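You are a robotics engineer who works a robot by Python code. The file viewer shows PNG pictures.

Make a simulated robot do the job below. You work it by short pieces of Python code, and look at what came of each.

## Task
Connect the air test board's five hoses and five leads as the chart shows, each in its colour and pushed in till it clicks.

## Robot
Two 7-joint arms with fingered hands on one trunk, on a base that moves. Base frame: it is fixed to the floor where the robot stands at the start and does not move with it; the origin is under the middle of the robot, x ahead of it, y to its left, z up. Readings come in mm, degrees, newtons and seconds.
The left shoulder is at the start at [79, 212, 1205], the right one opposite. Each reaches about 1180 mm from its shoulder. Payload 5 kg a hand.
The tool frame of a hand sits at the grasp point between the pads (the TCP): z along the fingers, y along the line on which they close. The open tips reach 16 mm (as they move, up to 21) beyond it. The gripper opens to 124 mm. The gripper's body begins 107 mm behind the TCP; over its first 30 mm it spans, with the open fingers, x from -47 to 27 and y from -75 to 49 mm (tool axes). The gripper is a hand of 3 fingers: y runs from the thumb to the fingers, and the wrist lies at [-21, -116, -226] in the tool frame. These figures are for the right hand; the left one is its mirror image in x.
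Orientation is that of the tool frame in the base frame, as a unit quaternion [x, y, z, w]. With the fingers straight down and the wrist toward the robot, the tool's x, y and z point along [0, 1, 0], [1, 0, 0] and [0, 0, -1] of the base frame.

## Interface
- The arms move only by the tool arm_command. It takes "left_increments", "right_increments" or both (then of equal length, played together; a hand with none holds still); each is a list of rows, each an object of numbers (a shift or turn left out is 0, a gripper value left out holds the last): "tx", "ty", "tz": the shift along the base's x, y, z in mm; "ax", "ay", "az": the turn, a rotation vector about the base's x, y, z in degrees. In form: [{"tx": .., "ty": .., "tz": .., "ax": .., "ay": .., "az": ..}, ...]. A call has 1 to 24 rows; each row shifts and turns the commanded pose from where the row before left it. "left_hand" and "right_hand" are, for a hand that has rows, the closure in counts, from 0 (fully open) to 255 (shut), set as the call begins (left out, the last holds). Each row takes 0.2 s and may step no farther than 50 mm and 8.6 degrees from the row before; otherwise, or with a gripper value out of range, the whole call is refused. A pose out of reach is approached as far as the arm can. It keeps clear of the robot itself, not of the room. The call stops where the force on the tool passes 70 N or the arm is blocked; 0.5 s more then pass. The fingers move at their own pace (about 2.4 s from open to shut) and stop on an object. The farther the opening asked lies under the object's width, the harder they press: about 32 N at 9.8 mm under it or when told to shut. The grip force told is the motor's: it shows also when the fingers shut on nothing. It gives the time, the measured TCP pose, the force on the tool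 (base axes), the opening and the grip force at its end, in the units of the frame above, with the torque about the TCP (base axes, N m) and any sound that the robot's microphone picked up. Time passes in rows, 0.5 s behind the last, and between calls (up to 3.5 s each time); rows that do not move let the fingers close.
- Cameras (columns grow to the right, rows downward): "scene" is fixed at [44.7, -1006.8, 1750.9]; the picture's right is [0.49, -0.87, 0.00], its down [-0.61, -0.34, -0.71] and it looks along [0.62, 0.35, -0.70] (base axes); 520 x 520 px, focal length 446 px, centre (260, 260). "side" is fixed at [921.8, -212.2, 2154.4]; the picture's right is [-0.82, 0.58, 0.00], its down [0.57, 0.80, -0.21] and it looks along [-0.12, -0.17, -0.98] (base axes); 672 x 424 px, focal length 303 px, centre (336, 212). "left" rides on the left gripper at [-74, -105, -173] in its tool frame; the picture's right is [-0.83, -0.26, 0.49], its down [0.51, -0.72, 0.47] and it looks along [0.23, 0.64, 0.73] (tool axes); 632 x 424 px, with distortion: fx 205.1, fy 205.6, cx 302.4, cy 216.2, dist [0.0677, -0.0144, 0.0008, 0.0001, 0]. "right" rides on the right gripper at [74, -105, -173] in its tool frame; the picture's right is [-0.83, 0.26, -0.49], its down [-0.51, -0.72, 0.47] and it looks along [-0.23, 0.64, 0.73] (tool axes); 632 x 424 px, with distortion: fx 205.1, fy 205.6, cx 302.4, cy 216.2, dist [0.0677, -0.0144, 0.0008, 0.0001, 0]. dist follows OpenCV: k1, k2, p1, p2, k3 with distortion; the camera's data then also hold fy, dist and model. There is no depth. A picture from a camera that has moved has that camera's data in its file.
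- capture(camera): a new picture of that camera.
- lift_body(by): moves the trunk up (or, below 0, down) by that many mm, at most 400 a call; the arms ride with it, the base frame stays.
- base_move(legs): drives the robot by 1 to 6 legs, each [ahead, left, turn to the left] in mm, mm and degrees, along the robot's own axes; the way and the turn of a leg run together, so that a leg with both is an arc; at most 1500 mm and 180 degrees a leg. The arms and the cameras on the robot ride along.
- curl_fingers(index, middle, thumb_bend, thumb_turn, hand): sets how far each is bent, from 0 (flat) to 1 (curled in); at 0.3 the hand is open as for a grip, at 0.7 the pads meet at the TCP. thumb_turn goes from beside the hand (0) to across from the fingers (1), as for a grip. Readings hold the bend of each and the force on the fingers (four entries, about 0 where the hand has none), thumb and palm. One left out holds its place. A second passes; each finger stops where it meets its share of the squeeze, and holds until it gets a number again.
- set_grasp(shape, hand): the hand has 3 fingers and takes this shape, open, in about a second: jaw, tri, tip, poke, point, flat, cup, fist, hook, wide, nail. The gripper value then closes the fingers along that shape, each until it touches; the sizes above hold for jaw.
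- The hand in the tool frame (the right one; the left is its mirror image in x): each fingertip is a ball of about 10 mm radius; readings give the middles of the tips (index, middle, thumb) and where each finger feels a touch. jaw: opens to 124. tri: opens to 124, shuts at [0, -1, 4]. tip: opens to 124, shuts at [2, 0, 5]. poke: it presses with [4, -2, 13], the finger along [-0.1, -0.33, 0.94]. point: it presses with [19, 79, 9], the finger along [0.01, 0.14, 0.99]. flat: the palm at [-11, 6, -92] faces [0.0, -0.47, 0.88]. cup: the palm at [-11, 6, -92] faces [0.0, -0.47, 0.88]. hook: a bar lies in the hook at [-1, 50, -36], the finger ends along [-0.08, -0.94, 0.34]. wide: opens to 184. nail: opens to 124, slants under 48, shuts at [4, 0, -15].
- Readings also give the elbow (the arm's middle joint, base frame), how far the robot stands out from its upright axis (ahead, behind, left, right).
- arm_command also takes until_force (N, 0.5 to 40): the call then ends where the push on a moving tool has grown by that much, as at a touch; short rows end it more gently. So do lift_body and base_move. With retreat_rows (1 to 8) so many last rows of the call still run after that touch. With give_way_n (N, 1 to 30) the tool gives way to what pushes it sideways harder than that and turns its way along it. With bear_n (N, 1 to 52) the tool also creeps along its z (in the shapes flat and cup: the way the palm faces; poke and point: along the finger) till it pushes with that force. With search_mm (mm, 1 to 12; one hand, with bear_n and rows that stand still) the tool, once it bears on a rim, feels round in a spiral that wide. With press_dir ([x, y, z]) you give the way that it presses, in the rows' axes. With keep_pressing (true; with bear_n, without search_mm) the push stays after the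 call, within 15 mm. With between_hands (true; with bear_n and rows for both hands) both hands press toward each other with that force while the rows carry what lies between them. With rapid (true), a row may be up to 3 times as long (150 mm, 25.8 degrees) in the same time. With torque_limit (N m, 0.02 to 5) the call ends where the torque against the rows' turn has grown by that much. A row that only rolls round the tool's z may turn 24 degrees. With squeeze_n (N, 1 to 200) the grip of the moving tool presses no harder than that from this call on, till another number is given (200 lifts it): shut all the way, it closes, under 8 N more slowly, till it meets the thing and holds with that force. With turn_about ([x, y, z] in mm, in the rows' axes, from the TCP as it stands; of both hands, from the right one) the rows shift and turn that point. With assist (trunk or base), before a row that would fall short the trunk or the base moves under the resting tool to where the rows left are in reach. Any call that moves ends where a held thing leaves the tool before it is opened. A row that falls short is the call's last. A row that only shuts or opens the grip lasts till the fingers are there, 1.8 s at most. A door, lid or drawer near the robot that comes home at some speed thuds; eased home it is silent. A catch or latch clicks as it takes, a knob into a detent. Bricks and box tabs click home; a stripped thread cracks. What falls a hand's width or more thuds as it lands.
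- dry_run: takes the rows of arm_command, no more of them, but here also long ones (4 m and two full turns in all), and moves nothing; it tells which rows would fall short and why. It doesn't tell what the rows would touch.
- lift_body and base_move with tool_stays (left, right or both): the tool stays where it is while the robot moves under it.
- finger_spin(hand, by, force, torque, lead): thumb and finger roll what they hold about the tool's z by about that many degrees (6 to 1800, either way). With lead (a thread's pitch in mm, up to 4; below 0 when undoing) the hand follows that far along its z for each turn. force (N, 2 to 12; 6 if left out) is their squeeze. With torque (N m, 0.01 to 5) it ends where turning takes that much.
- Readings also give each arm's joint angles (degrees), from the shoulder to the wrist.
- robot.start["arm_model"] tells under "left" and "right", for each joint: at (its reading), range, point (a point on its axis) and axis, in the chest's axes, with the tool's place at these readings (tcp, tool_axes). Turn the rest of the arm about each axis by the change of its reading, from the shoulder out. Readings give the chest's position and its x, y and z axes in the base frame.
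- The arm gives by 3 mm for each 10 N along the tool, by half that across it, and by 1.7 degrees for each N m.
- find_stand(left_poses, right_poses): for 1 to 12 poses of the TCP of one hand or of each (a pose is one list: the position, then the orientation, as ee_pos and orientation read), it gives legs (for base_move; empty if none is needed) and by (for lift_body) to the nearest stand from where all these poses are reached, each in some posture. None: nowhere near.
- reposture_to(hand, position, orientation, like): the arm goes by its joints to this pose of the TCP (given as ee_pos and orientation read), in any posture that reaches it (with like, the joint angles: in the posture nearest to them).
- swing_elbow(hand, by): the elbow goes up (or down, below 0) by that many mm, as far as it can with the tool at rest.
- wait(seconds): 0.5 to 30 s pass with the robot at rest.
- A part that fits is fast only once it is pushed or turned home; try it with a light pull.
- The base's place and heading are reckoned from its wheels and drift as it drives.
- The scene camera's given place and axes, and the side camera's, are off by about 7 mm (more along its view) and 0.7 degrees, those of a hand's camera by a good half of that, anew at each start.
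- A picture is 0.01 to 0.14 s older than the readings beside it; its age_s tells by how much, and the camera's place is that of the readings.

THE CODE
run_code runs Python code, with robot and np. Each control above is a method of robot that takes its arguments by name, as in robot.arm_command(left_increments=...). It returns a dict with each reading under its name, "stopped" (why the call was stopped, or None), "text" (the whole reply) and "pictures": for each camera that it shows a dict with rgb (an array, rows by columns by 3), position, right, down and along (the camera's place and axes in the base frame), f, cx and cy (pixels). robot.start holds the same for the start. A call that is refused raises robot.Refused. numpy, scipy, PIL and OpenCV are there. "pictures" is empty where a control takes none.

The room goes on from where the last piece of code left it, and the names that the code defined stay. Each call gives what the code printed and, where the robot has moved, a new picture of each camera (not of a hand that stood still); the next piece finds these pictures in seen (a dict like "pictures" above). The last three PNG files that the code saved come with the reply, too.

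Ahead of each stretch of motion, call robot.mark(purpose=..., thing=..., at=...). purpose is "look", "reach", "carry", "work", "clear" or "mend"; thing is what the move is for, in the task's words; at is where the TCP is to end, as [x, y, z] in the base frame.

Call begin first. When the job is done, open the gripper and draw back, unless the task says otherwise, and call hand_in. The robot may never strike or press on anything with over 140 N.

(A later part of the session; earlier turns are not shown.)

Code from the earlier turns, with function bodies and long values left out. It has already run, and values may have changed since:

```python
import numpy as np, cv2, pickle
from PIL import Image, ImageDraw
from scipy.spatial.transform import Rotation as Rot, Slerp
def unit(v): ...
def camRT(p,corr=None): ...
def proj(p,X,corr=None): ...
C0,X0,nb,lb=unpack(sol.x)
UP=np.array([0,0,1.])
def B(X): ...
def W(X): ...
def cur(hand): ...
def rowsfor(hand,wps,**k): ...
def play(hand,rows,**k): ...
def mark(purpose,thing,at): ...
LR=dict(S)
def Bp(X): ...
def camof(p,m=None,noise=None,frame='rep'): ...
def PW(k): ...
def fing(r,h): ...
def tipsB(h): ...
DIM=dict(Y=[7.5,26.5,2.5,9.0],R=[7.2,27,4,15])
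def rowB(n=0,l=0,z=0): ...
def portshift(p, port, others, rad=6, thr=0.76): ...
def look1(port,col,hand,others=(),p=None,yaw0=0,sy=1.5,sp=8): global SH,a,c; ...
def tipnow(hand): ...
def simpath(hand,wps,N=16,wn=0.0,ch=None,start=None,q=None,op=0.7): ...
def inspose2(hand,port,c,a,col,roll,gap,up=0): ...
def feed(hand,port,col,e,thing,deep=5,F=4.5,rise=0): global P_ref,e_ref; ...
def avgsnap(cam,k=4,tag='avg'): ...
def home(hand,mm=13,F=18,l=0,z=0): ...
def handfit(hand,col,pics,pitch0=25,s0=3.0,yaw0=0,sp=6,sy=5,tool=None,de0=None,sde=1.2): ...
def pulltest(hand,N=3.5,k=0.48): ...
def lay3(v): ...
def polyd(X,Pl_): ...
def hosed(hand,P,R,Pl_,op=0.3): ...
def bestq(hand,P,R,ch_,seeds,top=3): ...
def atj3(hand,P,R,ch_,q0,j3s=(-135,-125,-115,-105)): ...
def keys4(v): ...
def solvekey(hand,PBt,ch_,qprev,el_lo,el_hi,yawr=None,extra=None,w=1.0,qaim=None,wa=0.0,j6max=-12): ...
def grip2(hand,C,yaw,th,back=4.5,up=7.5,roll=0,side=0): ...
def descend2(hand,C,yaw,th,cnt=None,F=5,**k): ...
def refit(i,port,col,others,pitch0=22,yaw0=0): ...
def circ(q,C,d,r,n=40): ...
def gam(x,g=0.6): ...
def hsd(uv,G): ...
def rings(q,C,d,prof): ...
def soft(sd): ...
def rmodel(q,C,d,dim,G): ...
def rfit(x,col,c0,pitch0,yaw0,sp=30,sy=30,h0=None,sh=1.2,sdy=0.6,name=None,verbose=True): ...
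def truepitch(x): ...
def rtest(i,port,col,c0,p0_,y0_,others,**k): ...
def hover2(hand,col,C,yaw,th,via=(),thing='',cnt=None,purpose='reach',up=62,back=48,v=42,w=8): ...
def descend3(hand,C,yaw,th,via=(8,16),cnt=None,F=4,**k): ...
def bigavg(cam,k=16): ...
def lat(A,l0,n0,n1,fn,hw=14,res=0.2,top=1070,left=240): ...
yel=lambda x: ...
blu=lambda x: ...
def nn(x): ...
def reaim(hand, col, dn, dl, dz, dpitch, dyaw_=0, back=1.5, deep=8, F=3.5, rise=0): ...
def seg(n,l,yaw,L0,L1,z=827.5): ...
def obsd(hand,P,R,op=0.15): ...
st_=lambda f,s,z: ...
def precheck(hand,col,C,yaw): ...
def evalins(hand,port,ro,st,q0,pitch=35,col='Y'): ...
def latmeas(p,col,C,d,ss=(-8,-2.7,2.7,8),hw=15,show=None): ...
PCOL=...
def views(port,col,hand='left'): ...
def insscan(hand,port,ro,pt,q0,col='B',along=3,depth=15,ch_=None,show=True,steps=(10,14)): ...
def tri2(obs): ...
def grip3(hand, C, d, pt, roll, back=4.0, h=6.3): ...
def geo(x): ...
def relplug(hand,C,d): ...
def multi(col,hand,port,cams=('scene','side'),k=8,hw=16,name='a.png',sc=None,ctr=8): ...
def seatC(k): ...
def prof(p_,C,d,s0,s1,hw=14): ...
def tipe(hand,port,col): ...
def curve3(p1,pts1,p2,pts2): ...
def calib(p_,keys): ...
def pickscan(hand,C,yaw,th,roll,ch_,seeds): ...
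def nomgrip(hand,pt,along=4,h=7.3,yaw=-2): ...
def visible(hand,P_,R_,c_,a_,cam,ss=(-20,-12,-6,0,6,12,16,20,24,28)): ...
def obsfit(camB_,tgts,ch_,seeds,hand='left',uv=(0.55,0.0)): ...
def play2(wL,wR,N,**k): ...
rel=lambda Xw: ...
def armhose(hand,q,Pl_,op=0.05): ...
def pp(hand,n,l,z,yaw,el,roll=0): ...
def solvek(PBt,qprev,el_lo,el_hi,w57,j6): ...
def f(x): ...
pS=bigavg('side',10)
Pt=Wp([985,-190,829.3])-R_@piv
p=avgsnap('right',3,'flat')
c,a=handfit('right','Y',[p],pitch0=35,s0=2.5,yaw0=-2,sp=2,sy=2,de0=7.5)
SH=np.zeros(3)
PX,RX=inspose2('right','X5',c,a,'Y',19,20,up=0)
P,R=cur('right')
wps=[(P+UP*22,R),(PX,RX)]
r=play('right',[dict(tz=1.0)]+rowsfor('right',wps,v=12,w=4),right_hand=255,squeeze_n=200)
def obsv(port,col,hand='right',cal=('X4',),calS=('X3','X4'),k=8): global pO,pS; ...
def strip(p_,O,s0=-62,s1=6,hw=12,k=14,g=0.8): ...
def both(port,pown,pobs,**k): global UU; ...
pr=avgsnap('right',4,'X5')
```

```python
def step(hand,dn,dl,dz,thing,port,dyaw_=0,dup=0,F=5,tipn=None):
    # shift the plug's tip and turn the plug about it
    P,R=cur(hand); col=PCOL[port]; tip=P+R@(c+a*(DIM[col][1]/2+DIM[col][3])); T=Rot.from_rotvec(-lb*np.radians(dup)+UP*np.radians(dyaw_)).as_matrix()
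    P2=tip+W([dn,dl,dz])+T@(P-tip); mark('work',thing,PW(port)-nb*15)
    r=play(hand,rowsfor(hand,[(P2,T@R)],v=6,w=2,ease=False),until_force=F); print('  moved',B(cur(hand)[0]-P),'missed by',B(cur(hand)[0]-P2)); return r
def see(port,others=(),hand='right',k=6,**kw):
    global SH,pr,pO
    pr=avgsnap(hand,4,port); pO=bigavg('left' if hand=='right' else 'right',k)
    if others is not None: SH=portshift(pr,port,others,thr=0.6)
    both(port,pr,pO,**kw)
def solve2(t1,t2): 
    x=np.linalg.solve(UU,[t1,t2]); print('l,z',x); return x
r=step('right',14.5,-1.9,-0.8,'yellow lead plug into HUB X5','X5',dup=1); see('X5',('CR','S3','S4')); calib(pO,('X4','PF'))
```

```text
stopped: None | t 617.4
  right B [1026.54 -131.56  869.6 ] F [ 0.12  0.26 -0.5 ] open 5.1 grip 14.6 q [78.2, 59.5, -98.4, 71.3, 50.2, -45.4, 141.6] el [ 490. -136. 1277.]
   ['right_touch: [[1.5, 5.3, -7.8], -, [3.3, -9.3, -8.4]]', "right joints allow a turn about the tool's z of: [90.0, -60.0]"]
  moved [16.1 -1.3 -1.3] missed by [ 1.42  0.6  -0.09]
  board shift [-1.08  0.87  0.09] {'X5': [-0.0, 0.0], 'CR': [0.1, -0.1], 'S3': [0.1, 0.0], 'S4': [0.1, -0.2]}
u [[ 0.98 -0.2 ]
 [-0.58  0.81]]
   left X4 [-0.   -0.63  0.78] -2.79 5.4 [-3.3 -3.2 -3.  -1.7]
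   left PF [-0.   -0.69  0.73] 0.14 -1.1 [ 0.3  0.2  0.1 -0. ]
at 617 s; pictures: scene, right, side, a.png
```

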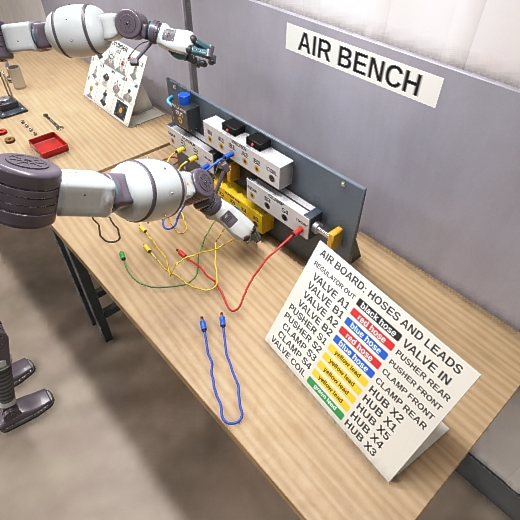

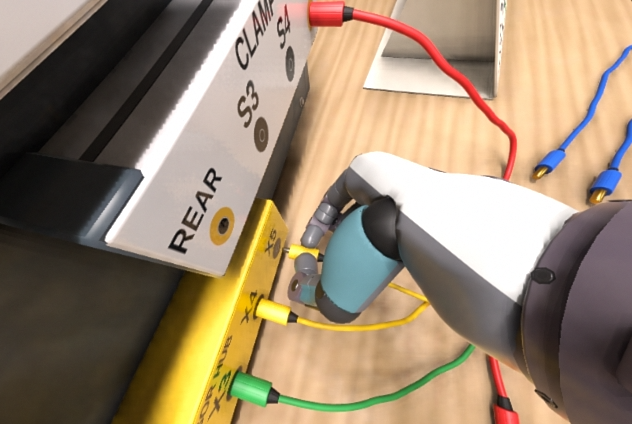

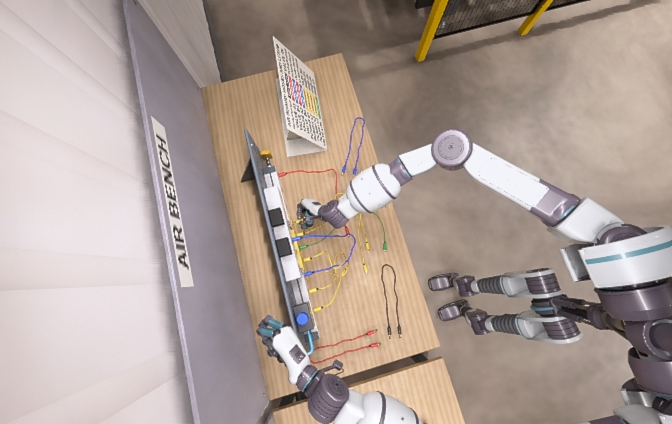

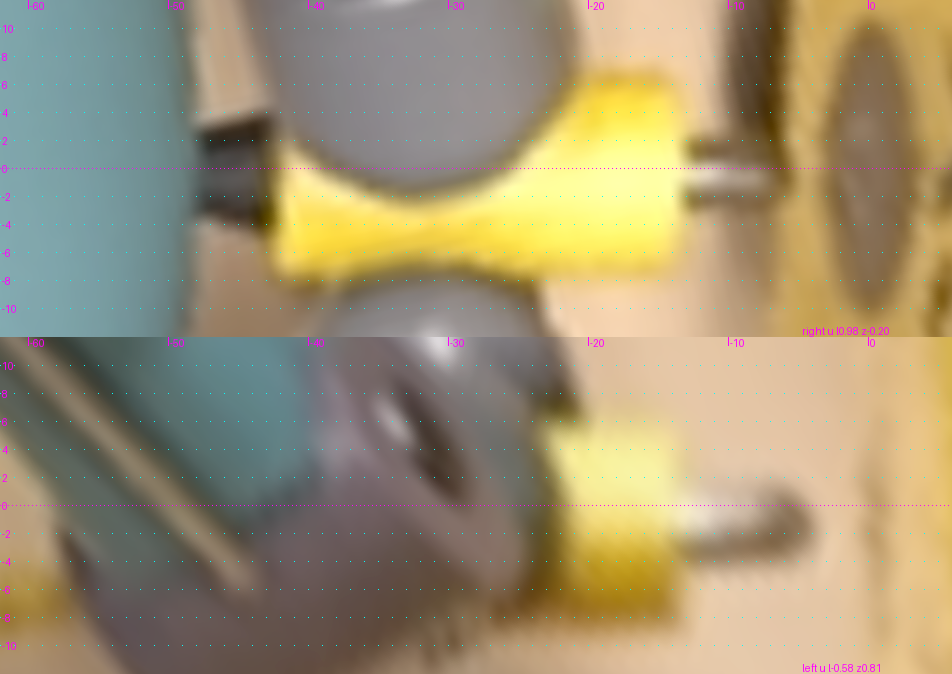

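```python
x=solve2(-0.3,0.0)
r=feed('right','X5','Y',np.array([-5.0,x[0],x[1]]),'yellow lead plug into HUB X5',deep=5.2,F=3.8); fing(r,'right'); see('X5',('CR','S3','S4'))
```

```text
l,z [-0.36 -0.26]
stopped: stopped in row 8 (right hand): the force on the tool changed by as much as was asked; the commanded pose now lies on the row's line, as far along as the tool got | t 619.7
  right B [1033.88 -131.46  872.  ] F [-0.59  0.42  0.  ] open 4.8 grip 27.7 q [78.1, 58.5, -97.9, 69.8, 50.8, -45.3, 140.8] el [ 498. -130. 1276.]
   ['right_touch: [[2.4, 4.4, -7.9], -, [2.6, -8.8, -7.9]]', "right joints allow a turn about the tool's z of: [80.0, -70.0]", "stopped in row 8 (right hand): the force on the tool changed by as much as was asked; the commanded pose now lies on the row's line, as far along as the tool got"]
  tip at [ 2.34 -0.26  2.14]
  tips [[6.4, 11.5, -14.6], [-12.7, -1.5, -71.4], [2.3, -15.7, -15.9]] ff [25.1, 0.0, 0.0, 0.0, 24.5, 0.1] bend [0.75, 1.0, 0.5, 1.0] mom [0.01 0.   0.02]
  board shift [-1.82 -0.38  1.44] {'X5': [0.0, 0.0], 'CR': [-0.1, -0.0], 'S3': [-0.1, 0.1], 'S4': [-0.1, -0.4]}
u [[ 0.98 -0.21]
 [-0.58  0.82]]
at 620 s; pictures: scene, right, side, a.png
```

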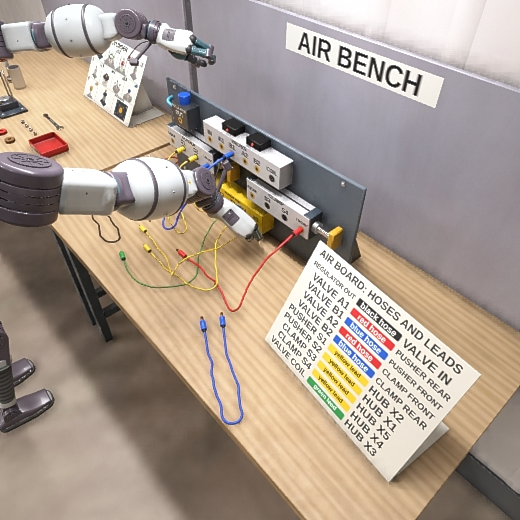

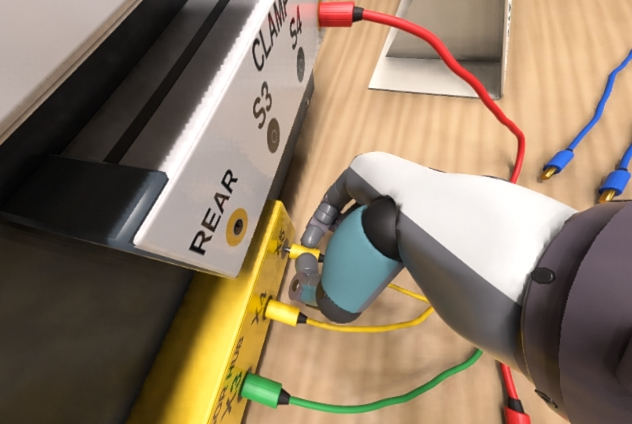

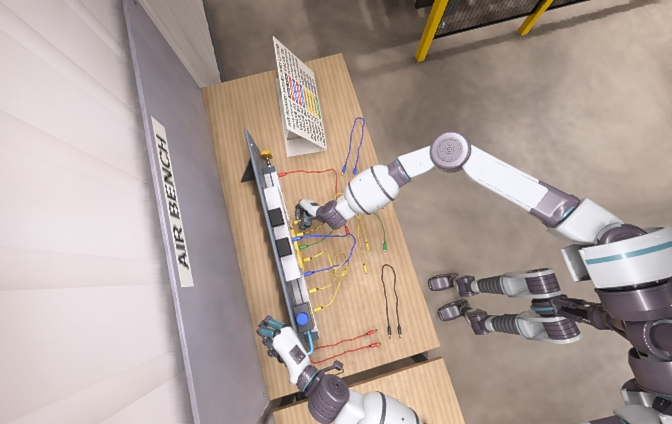

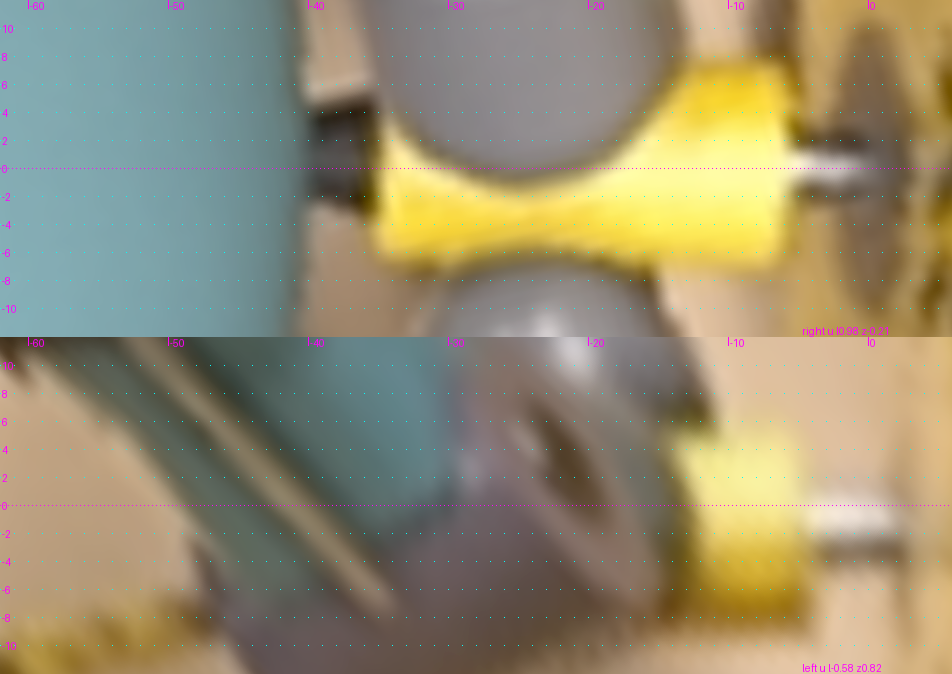

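```python
ok=home('right',6,10); print(ok)
if not ok and -B(LR['right_force'])[0]<11 and LR['right_opening']>1: see('X5',('CR','S3','S4'))
```

```text
stopped: None | t 621.0
  right B [1035.59 -133.17  870.7 ] F [-8.9   1.77 -1.2 ] open 4.5 grip 31.9 q [78.1, 58.2, -97.8, 69.1, 51.1, -45.3, 140.3] el [ 498. -130. 1274.]
   ['right_touch: [[2.7, 4.5, -8.2], -, [4.3, -8.6, -7.8]]', "right joints allow a turn about the tool's z of: [80.0, -70.0]"]
  tip at [ 4.05 -1.97  0.84]
  tips [[6.6, 10.7, -13.9], [-12.7, -1.5, -71.4], [1.7, -16.2, -16.3]] ff [27.1, 0.0, 0.0, 0.1, 27.8, 0.0] bend [0.75, 1.0, 0.5, 1.0] mom [ 0.   -0.09  0.01]
False
  board shift [-1.96 -0.6   0.33] {'X5': [0.1, -0.0], 'CR': [-0.1, 0.0], 'S3': [-0.3, 0.2], 'S4': [-0.4, -0.2]}
u [[ 0.98 -0.2 ]
 [-0.58  0.81]]
at 621 s; pictures: scene, side, a.png
```

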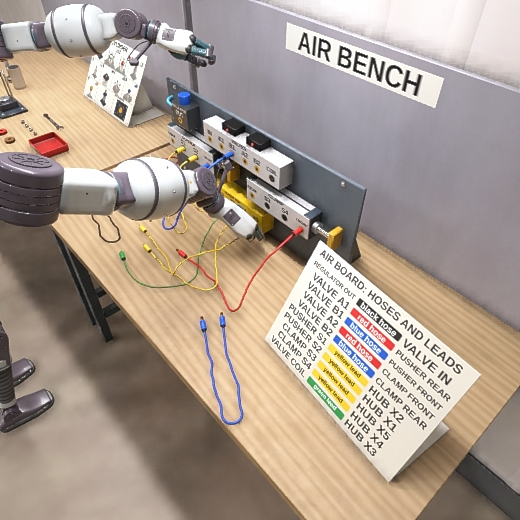

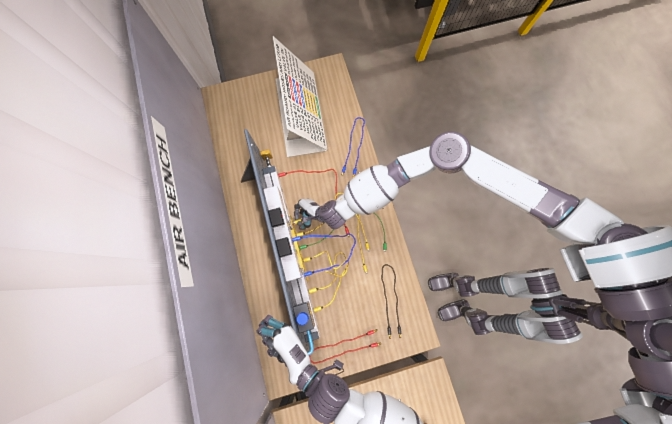

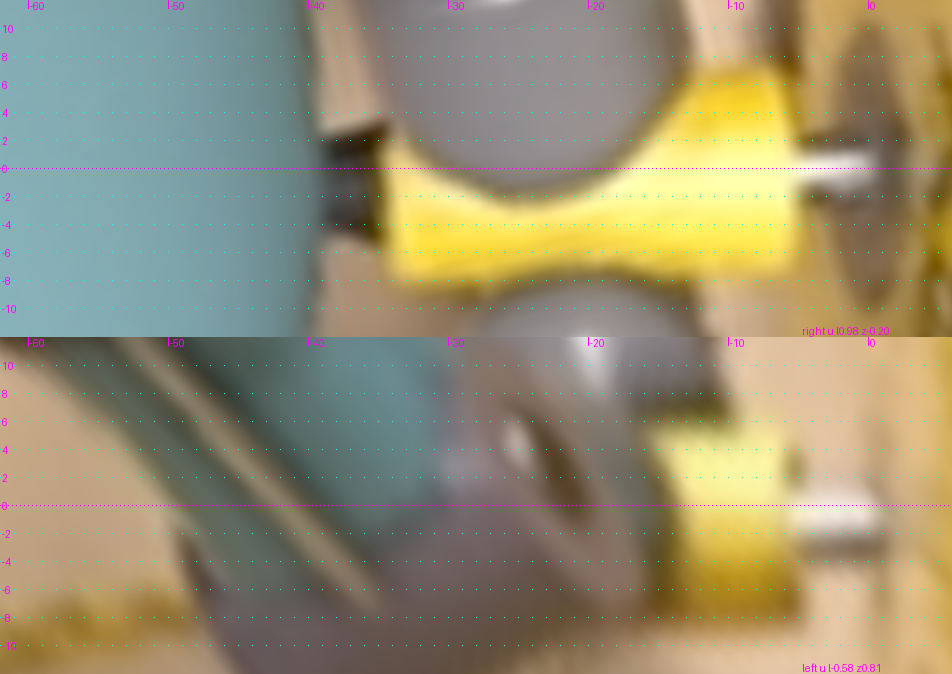

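```python
ok=home('right',9.6,12,l=0.6); print(ok)
if not ok: see('X5',('CR','S3','S4'))
```

```text
stopped: None | t 623.1
  right B [1040.98 -134.13  872.4 ] F [-17.86   2.03   1.3 ] open 5.0 grip 31.9 q [77.9, 57.3, -97.4, 67.6, 51.4, -45.1, 139.6] el [ 504. -123. 1270.]
   ['right_touch: [[2.7, 4.7, -9.5], -, [1.2, -8.9, -7.7]]', "right joints allow a turn about the tool's z of: [70.0, -70.0]"]
  tip at [ 9.44 -2.93  2.54]
  tips [[6.8, 10.2, -15.5], [-12.7, -1.5, -71.4], [-1.1, -15.7, -17.0]] ff [28.7, 0.1, 0.0, 0.0, 31.2, 0.0] bend [0.75, 1.0, 0.5, 1.0] mom [-0.02 -0.17  0.01]
False
  board shift [-2.67 -1.08  0.66] {'CR': [-0.0, -0.0], 'S3': [0.1, 0.1], 'S4': [0.1, -0.3]}
u [[ 0.98 -0.19]
 [-0.58  0.81]]
at 623 s; pictures: scene, right, side, a.png
```

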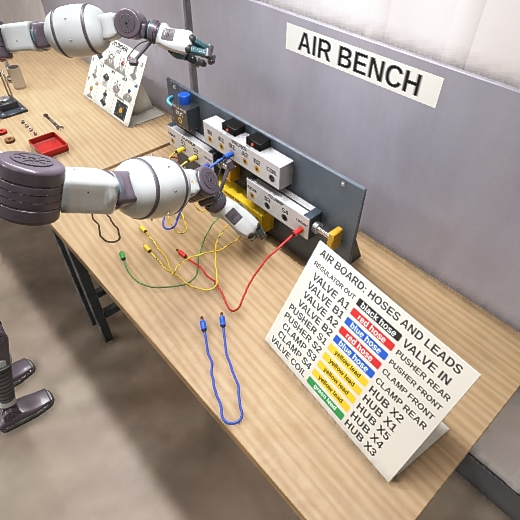

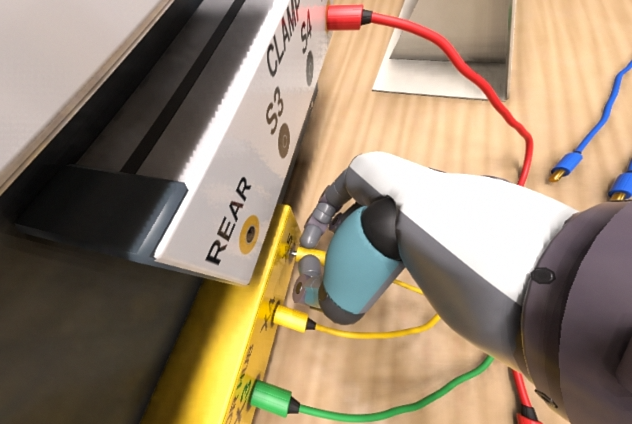

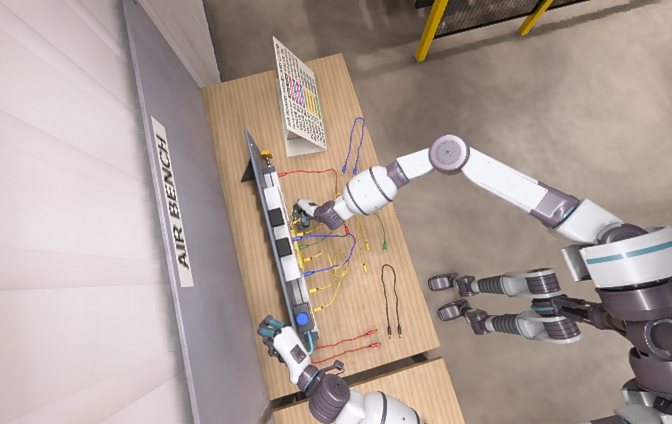

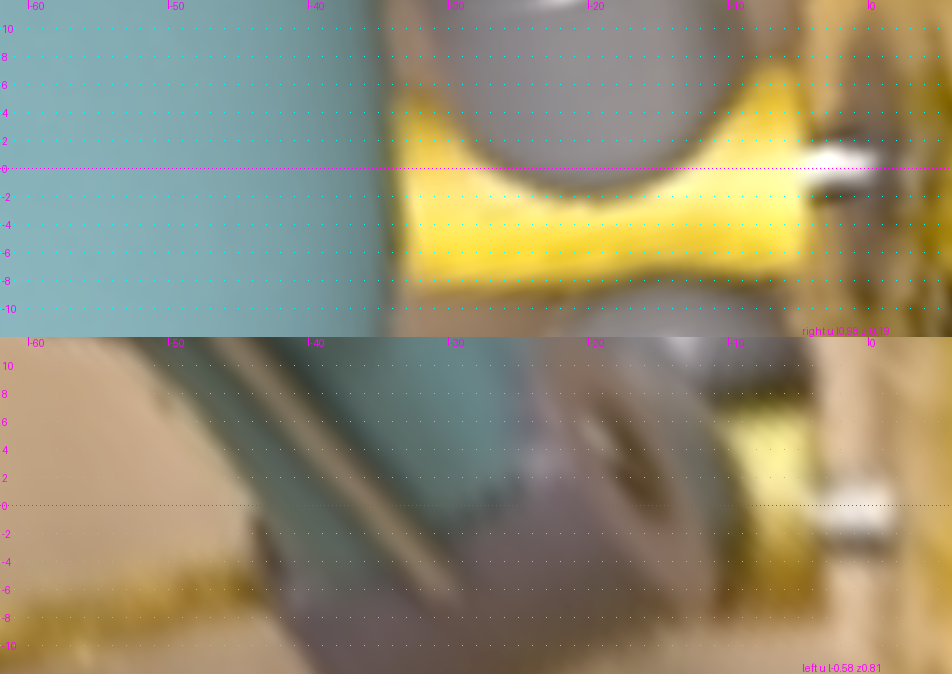

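```python
mark('mend','yellow lead plug, half in HUB X5',PW('X5')-nb*35)
P0,R0=cur('right')
r=play('right',[rowB(-2.2),rowB(-2.2),rowB(-1.5)]); see('X5',('CR','S3','S4')); fing(r,'right')
```

```text
stopped: None | t 623.9
  right B [1042.03 -134.37  872.7 ] F [-3.27 -1.23  1.4 ] open 4.5 grip 32.4 q [77.8, 57.7, -97.2, 68.2, 51.1, -45.3, 139.9] el [ 500. -126. 1273.]
   ['right_touch: [[2.8, 4.3, -9.1], -, [-0.3, -9.8, -9.2]]', "right joints allow a turn about the tool's z of: [80.0, -70.0]"]
  board shift [-1.25 -1.69  1.09] {'CR': [-0.0, -0.1], 'S3': [0.1, 0.2], 'S4': [0.1, -0.3]}
u [[ 0.98 -0.2 ]
 [-0.58  0.82]]
  tips [[6.8, 10.2, -15.5], [-12.7, -1.5, -71.4], [-0.2, -16.5, -16.1]] ff [30.5, 0.1, 0.1, 0.0, 28.4, 0.0] bend [0.75, 1.0, 0.5, 1.0] mom [ 0.03 -0.03  0.01]
at 624 s; pictures: scene, side, a.png
```

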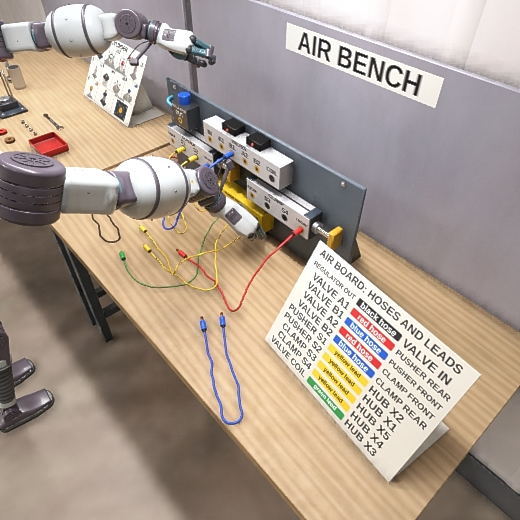

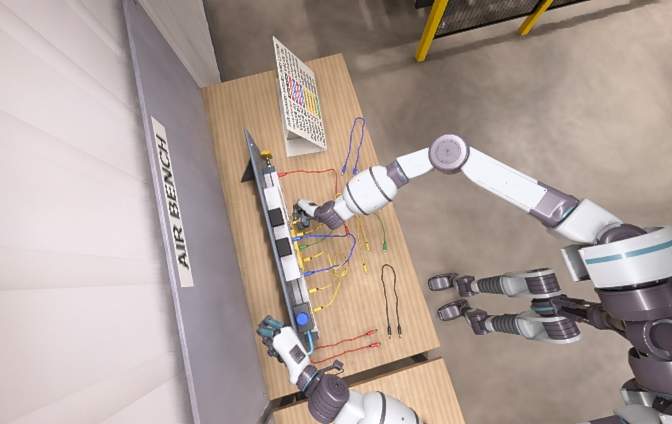

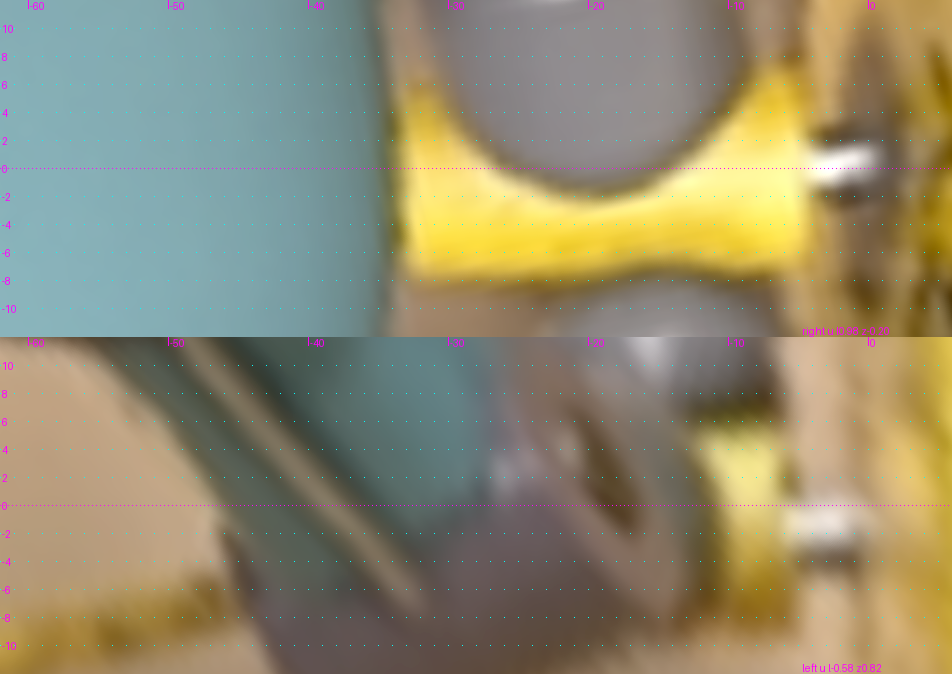

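```python
ee=np.array([0,np.sin(np.radians(19)),-np.cos(np.radians(19))])
rows=[rowB(-1.0),rowB(0)]+[rowB(-6,0.15+ee[1]*0.85,ee[2]*0.85)]*4
r=play('right',rows,right_hand=222,until_force=6); fing(r,'right'); see('X5',('CR','S3','S4'))
```

```text
stopped: None | t 626.6
  right B [1017.72 -128.58  867.8 ] F [ 0.4   0.36 -0.3 ] open 17.3 grip 0.1 q [76.7, 60.2, -96.8, 72.9, 48.4, -46.0, 142.8] el [ 485. -141. 1269.]
   ["right joints allow a turn about the tool's z of: [90.0, -60.0]"]
  tips [[4.9, 18.7, -14.9], [-12.7, -3.9, -57.1], [1.8, -18.5, -16.0]] ff [0.1, 0.0, 0.0, 0.1, 0.0, 0.0] bend [0.73, 0.93, 0.5, 1.0] mom [-0.02  0.    0.01]
  board shift [-1.68  0.73  0.74] {'X5': [-0.3, 0.2], 'CR': [0.5, -0.4], 'S3': [0.5, -0.3], 'S4': [0.4, -0.2]}
u [[ 0.98 -0.21]
 [-0.58  0.81]]
at 627 s; pictures: scene, right, side, a.png
```

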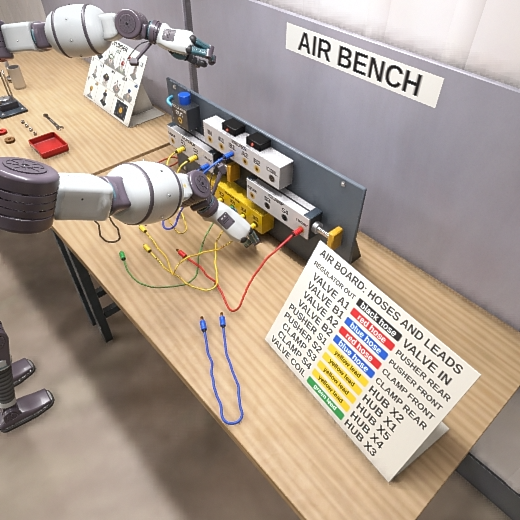

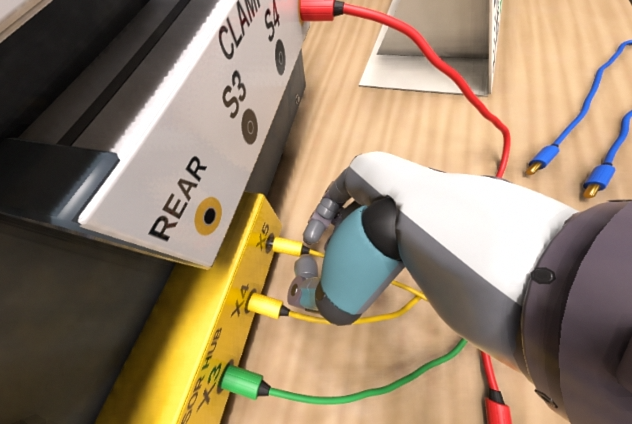

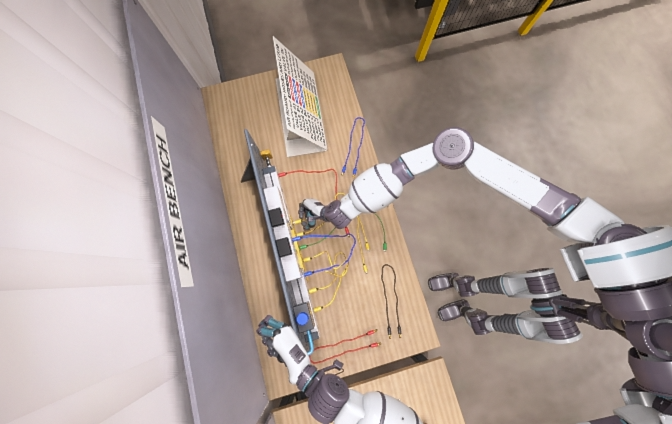

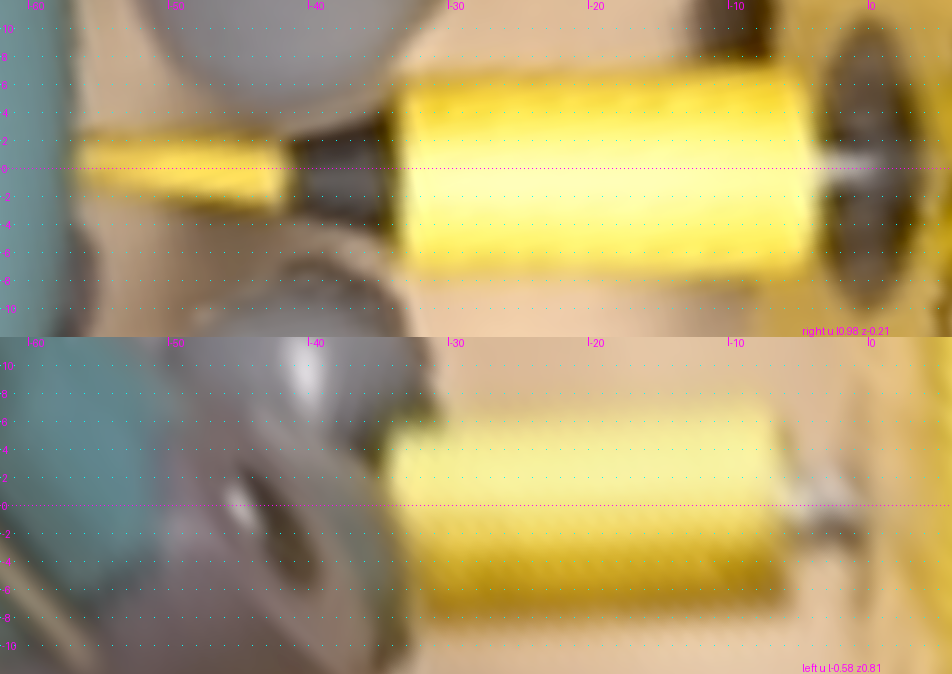

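```python
mark('work','yellow lead plug into HUB X5',PW('X5')-nb*33)
r=play('right',[rowB(0,-0.5,0),rowB(0)],right_hand=255,squeeze_n=9); fing(r,'right')
P_ref,e_ref=cur('right')[0].copy(),np.array([4.5,0,0])
if abs(B(LR['right_force'])[1])<4:
    r=play('right',[rowB(1.2)]*9,until_force=15); fing(r,'right'); print(tipnow('right'))
see('X5',('CR','S3','S4'))
```

```text
stopped: None | t 628.3
  right B [1017.82 -130.25  867.4 ] F [-1.18  0.3  -0.4 ] open 4.1 grip 4.0 q [76.7, 60.3, -96.8, 72.9, 48.5, -46.0, 142.7] el [ 484. -139. 1276.]
   ['right_touch: [[11.1, 4.8, -5.1], -, [10.8, -8.5, -6.6]]', "right joints allow a turn about the tool's z of: [90.0, -60.0]"]
  tips [[5.7, 10.8, -13.6], [-13.0, -3.7, -66.8], [2.6, -14.4, -15.3]] ff [3.5, 0.1, 0.0, 0.0, 3.2, 0.1] bend [0.74, 0.98, 0.5, 1.0] mom [ 0.02 -0.   -0.02]
stopped: stopped in row 9 (right hand): the force on the tool changed by as much as was asked; the commanded pose now lies on the row's line, as far along as the tool got | t 630.8
  right B [1020.36 -132.18  867.4 ] F [-7.47 -0.89 -0.5 ] open 4.1 grip 8.9 q [76.4, 60.0, -96.2, 72.0, 48.6, -45.9, 142.3] el [ 484. -138. 1271.]
   ['right_touch: [[10.4, 4.8, -9.3], -, [8.9, -8.4, -8.6]]', "right joints allow a turn about the tool's z of: [90.0, -70.0]", "stopped in row 9 (right hand): the force on the tool changed by as much as was asked; the commanded pose now lies on the row's line, as far along as the tool got"]
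  tips [[5.8, 10.7, -16.0], [-13.6, -1.8, -70.8], [1.7, -13.7, -16.3]] ff [10.8, 0.1, 0.1, 0.0, 8.5, 0.1] bend [0.75, 1.0, 0.5, 1.0] mom [ 0.03 -0.11 -0.05]
[ 7.04 -1.93  0.  ]
  board shift [-1.56  0.47  0.83] {'X5': [-0.4, 0.2], 'CR': [0.6, -0.4], 'S3': [0.6, -0.3], 'S4': [0.5, -0.2]}
u [[ 0.98 -0.2 ]
 [-0.58  0.81]]
at 631 s; pictures: scene, right, side, a.png
```

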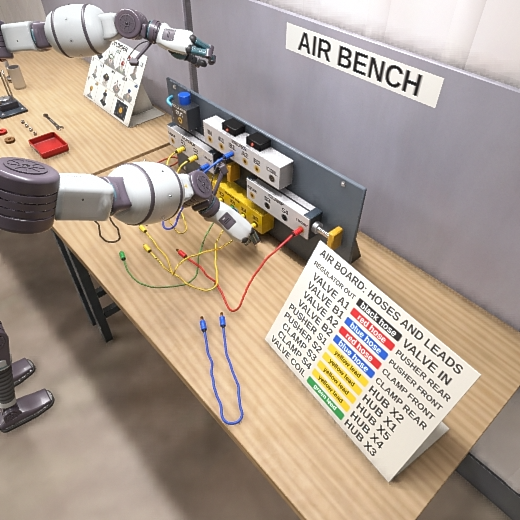

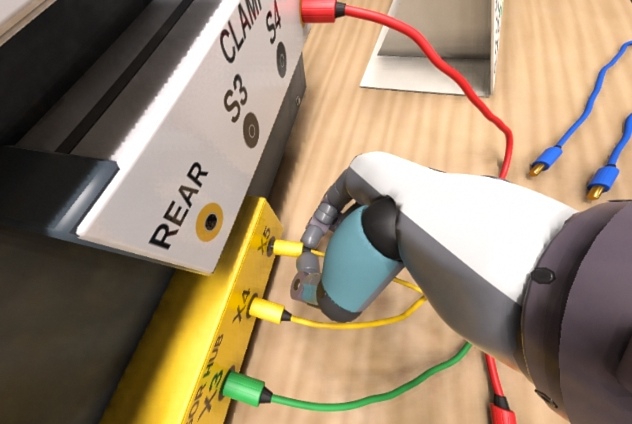

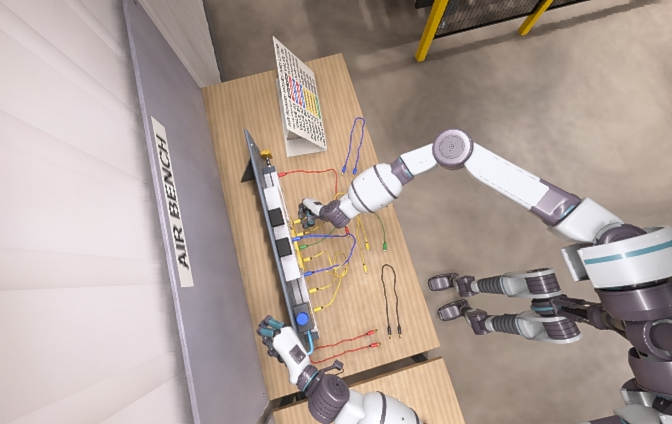

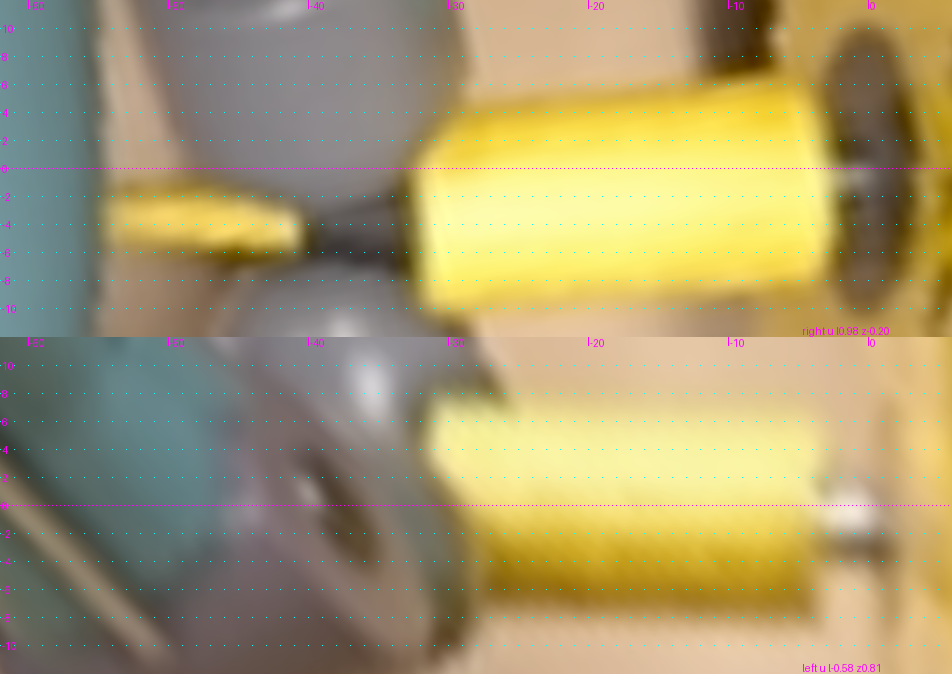

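```python
r=play('right',[rowB(0.2,1.3,-0.2)]*2+[rowB(1.1)]*9,until_force=17,right_hand=255,squeeze_n=14); fing(r,'right'); print(tipnow('right'))
see('X5',('CR','S3','S4'))
```

```text
stopped: None | t 633.3
  right B [1026.22 -130.71  865.9 ] F [-18.2    0.08  -0.6 ] open 3.8 grip 14.3 q [76.2, 59.0, -95.8, 70.8, 49.0, -46.1, 141.8] el [ 492. -135. 1268.]
   ['right_touch: [[9.2, 5.6, -10.7], -, [7.0, -6.9, -10.6]]', "right joints allow a turn about the tool's z of: [80.0, -70.0]", 'heard: snap']
  tips [[6.8, 10.3, -15.1], [-13.6, -1.8, -70.8], [1.1, -14.6, -17.1]] ff [20.7, 0.0, 0.0, 0.1, 12.4, 0.0] bend [0.75, 1.0, 0.5, 1.0] mom [ 0.06 -0.16 -0.17]
[12.9  -0.46 -1.5 ]
  board shift [-0.81 -0.01  0.01] {'CR': [0.0, 0.1], 'S3': [0.1, -0.0], 'S4': [-0.1, -0.1]}
u [[ 0.98 -0.21]
 [-0.58  0.81]]
at 633 s; pictures: scene, right, side, a.png
```

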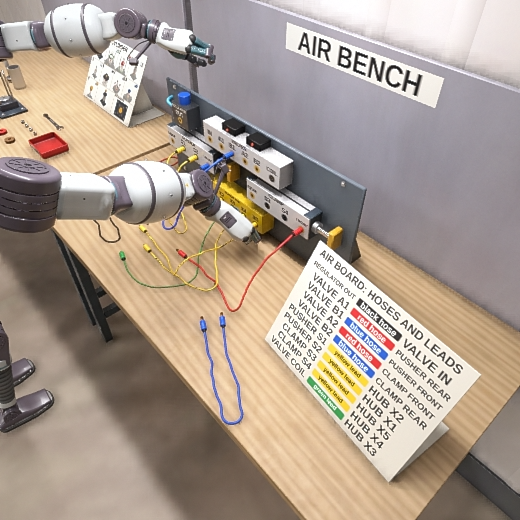

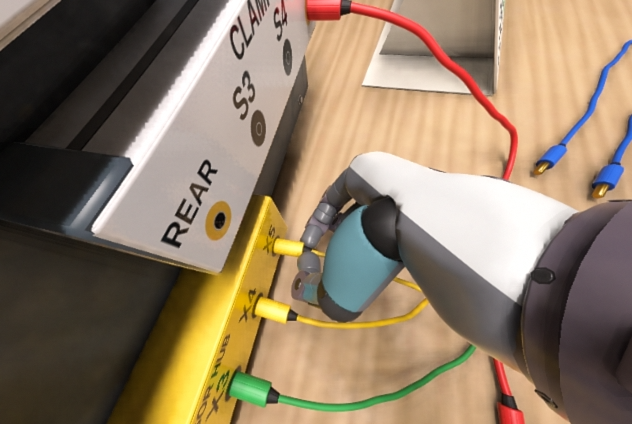

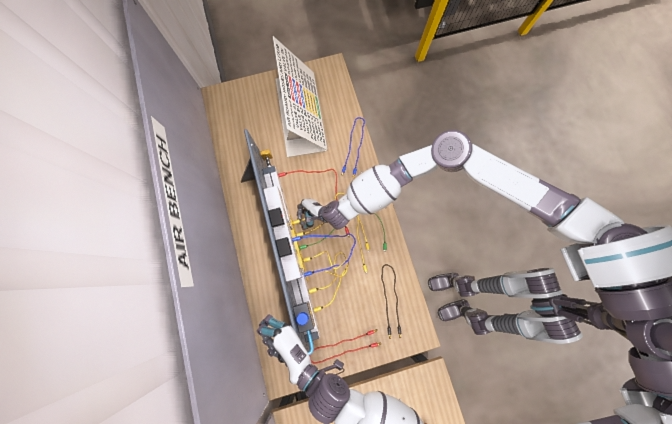

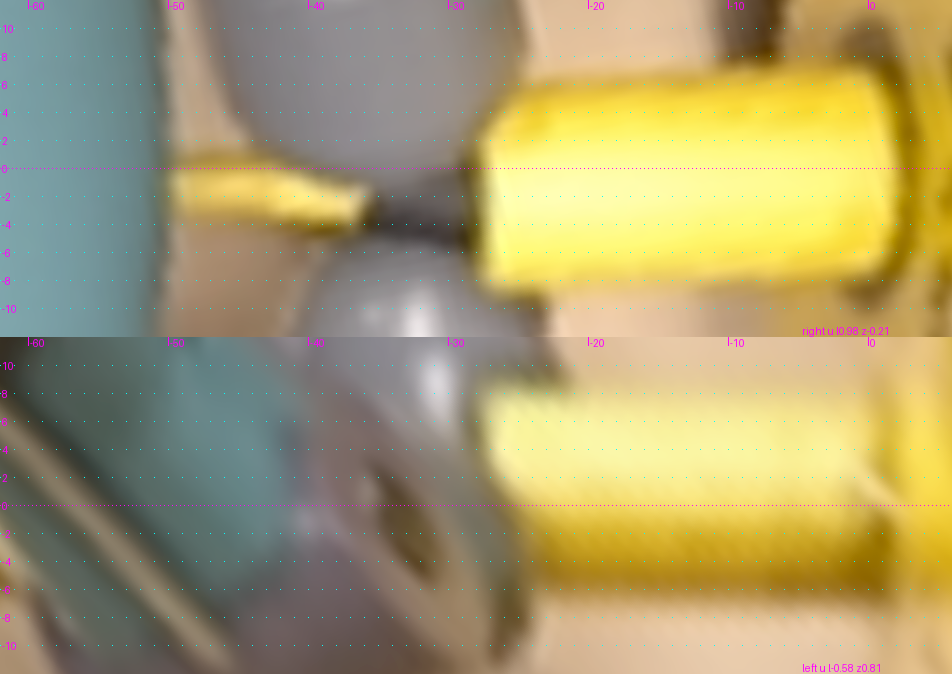

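```python
ok=pulltest('right',k=0.52); fing(LR,'right'); see('X5',('CR','S3','S4'))
```

```text
stopped: None | t 635.7
  right B [1022.78 -128.38  866.3 ] F [ 3.24 -0.38  0.5 ] open 2.4 grip 14.4 q [76.0, 59.7, -95.5, 72.2, 48.5, -46.4, 142.1] el [ 487. -139. 1272.]
   ['right_touch: [[10.4, 5.4, -9.7], -, [9.1, -5.1, -11.5]]', "right joints allow a turn about the tool's z of: [90.0, -70.0]"]
  PULL held 3.2427429042636016
  tips [[6.8, 10.3, -15.1], [-13.6, -1.8, -70.8], [3.6, -12.7, -17.0]] ff [10.6, 0.1, 0.1, 0.0, 7.3, 0.0] bend [0.75, 1.0, 0.51, 1.0] mom [-0.03  0.08 -0.08]
  board shift [-1.06 -0.64  0.88] {'CR': [-0.1, 0.0], 'S3': [0.1, 0.0], 'S4': [0.1, -0.2]}
u [[ 0.97 -0.23]
 [-0.58  0.82]]
at 636 s; pictures: scene, right, left, side, a.png
```

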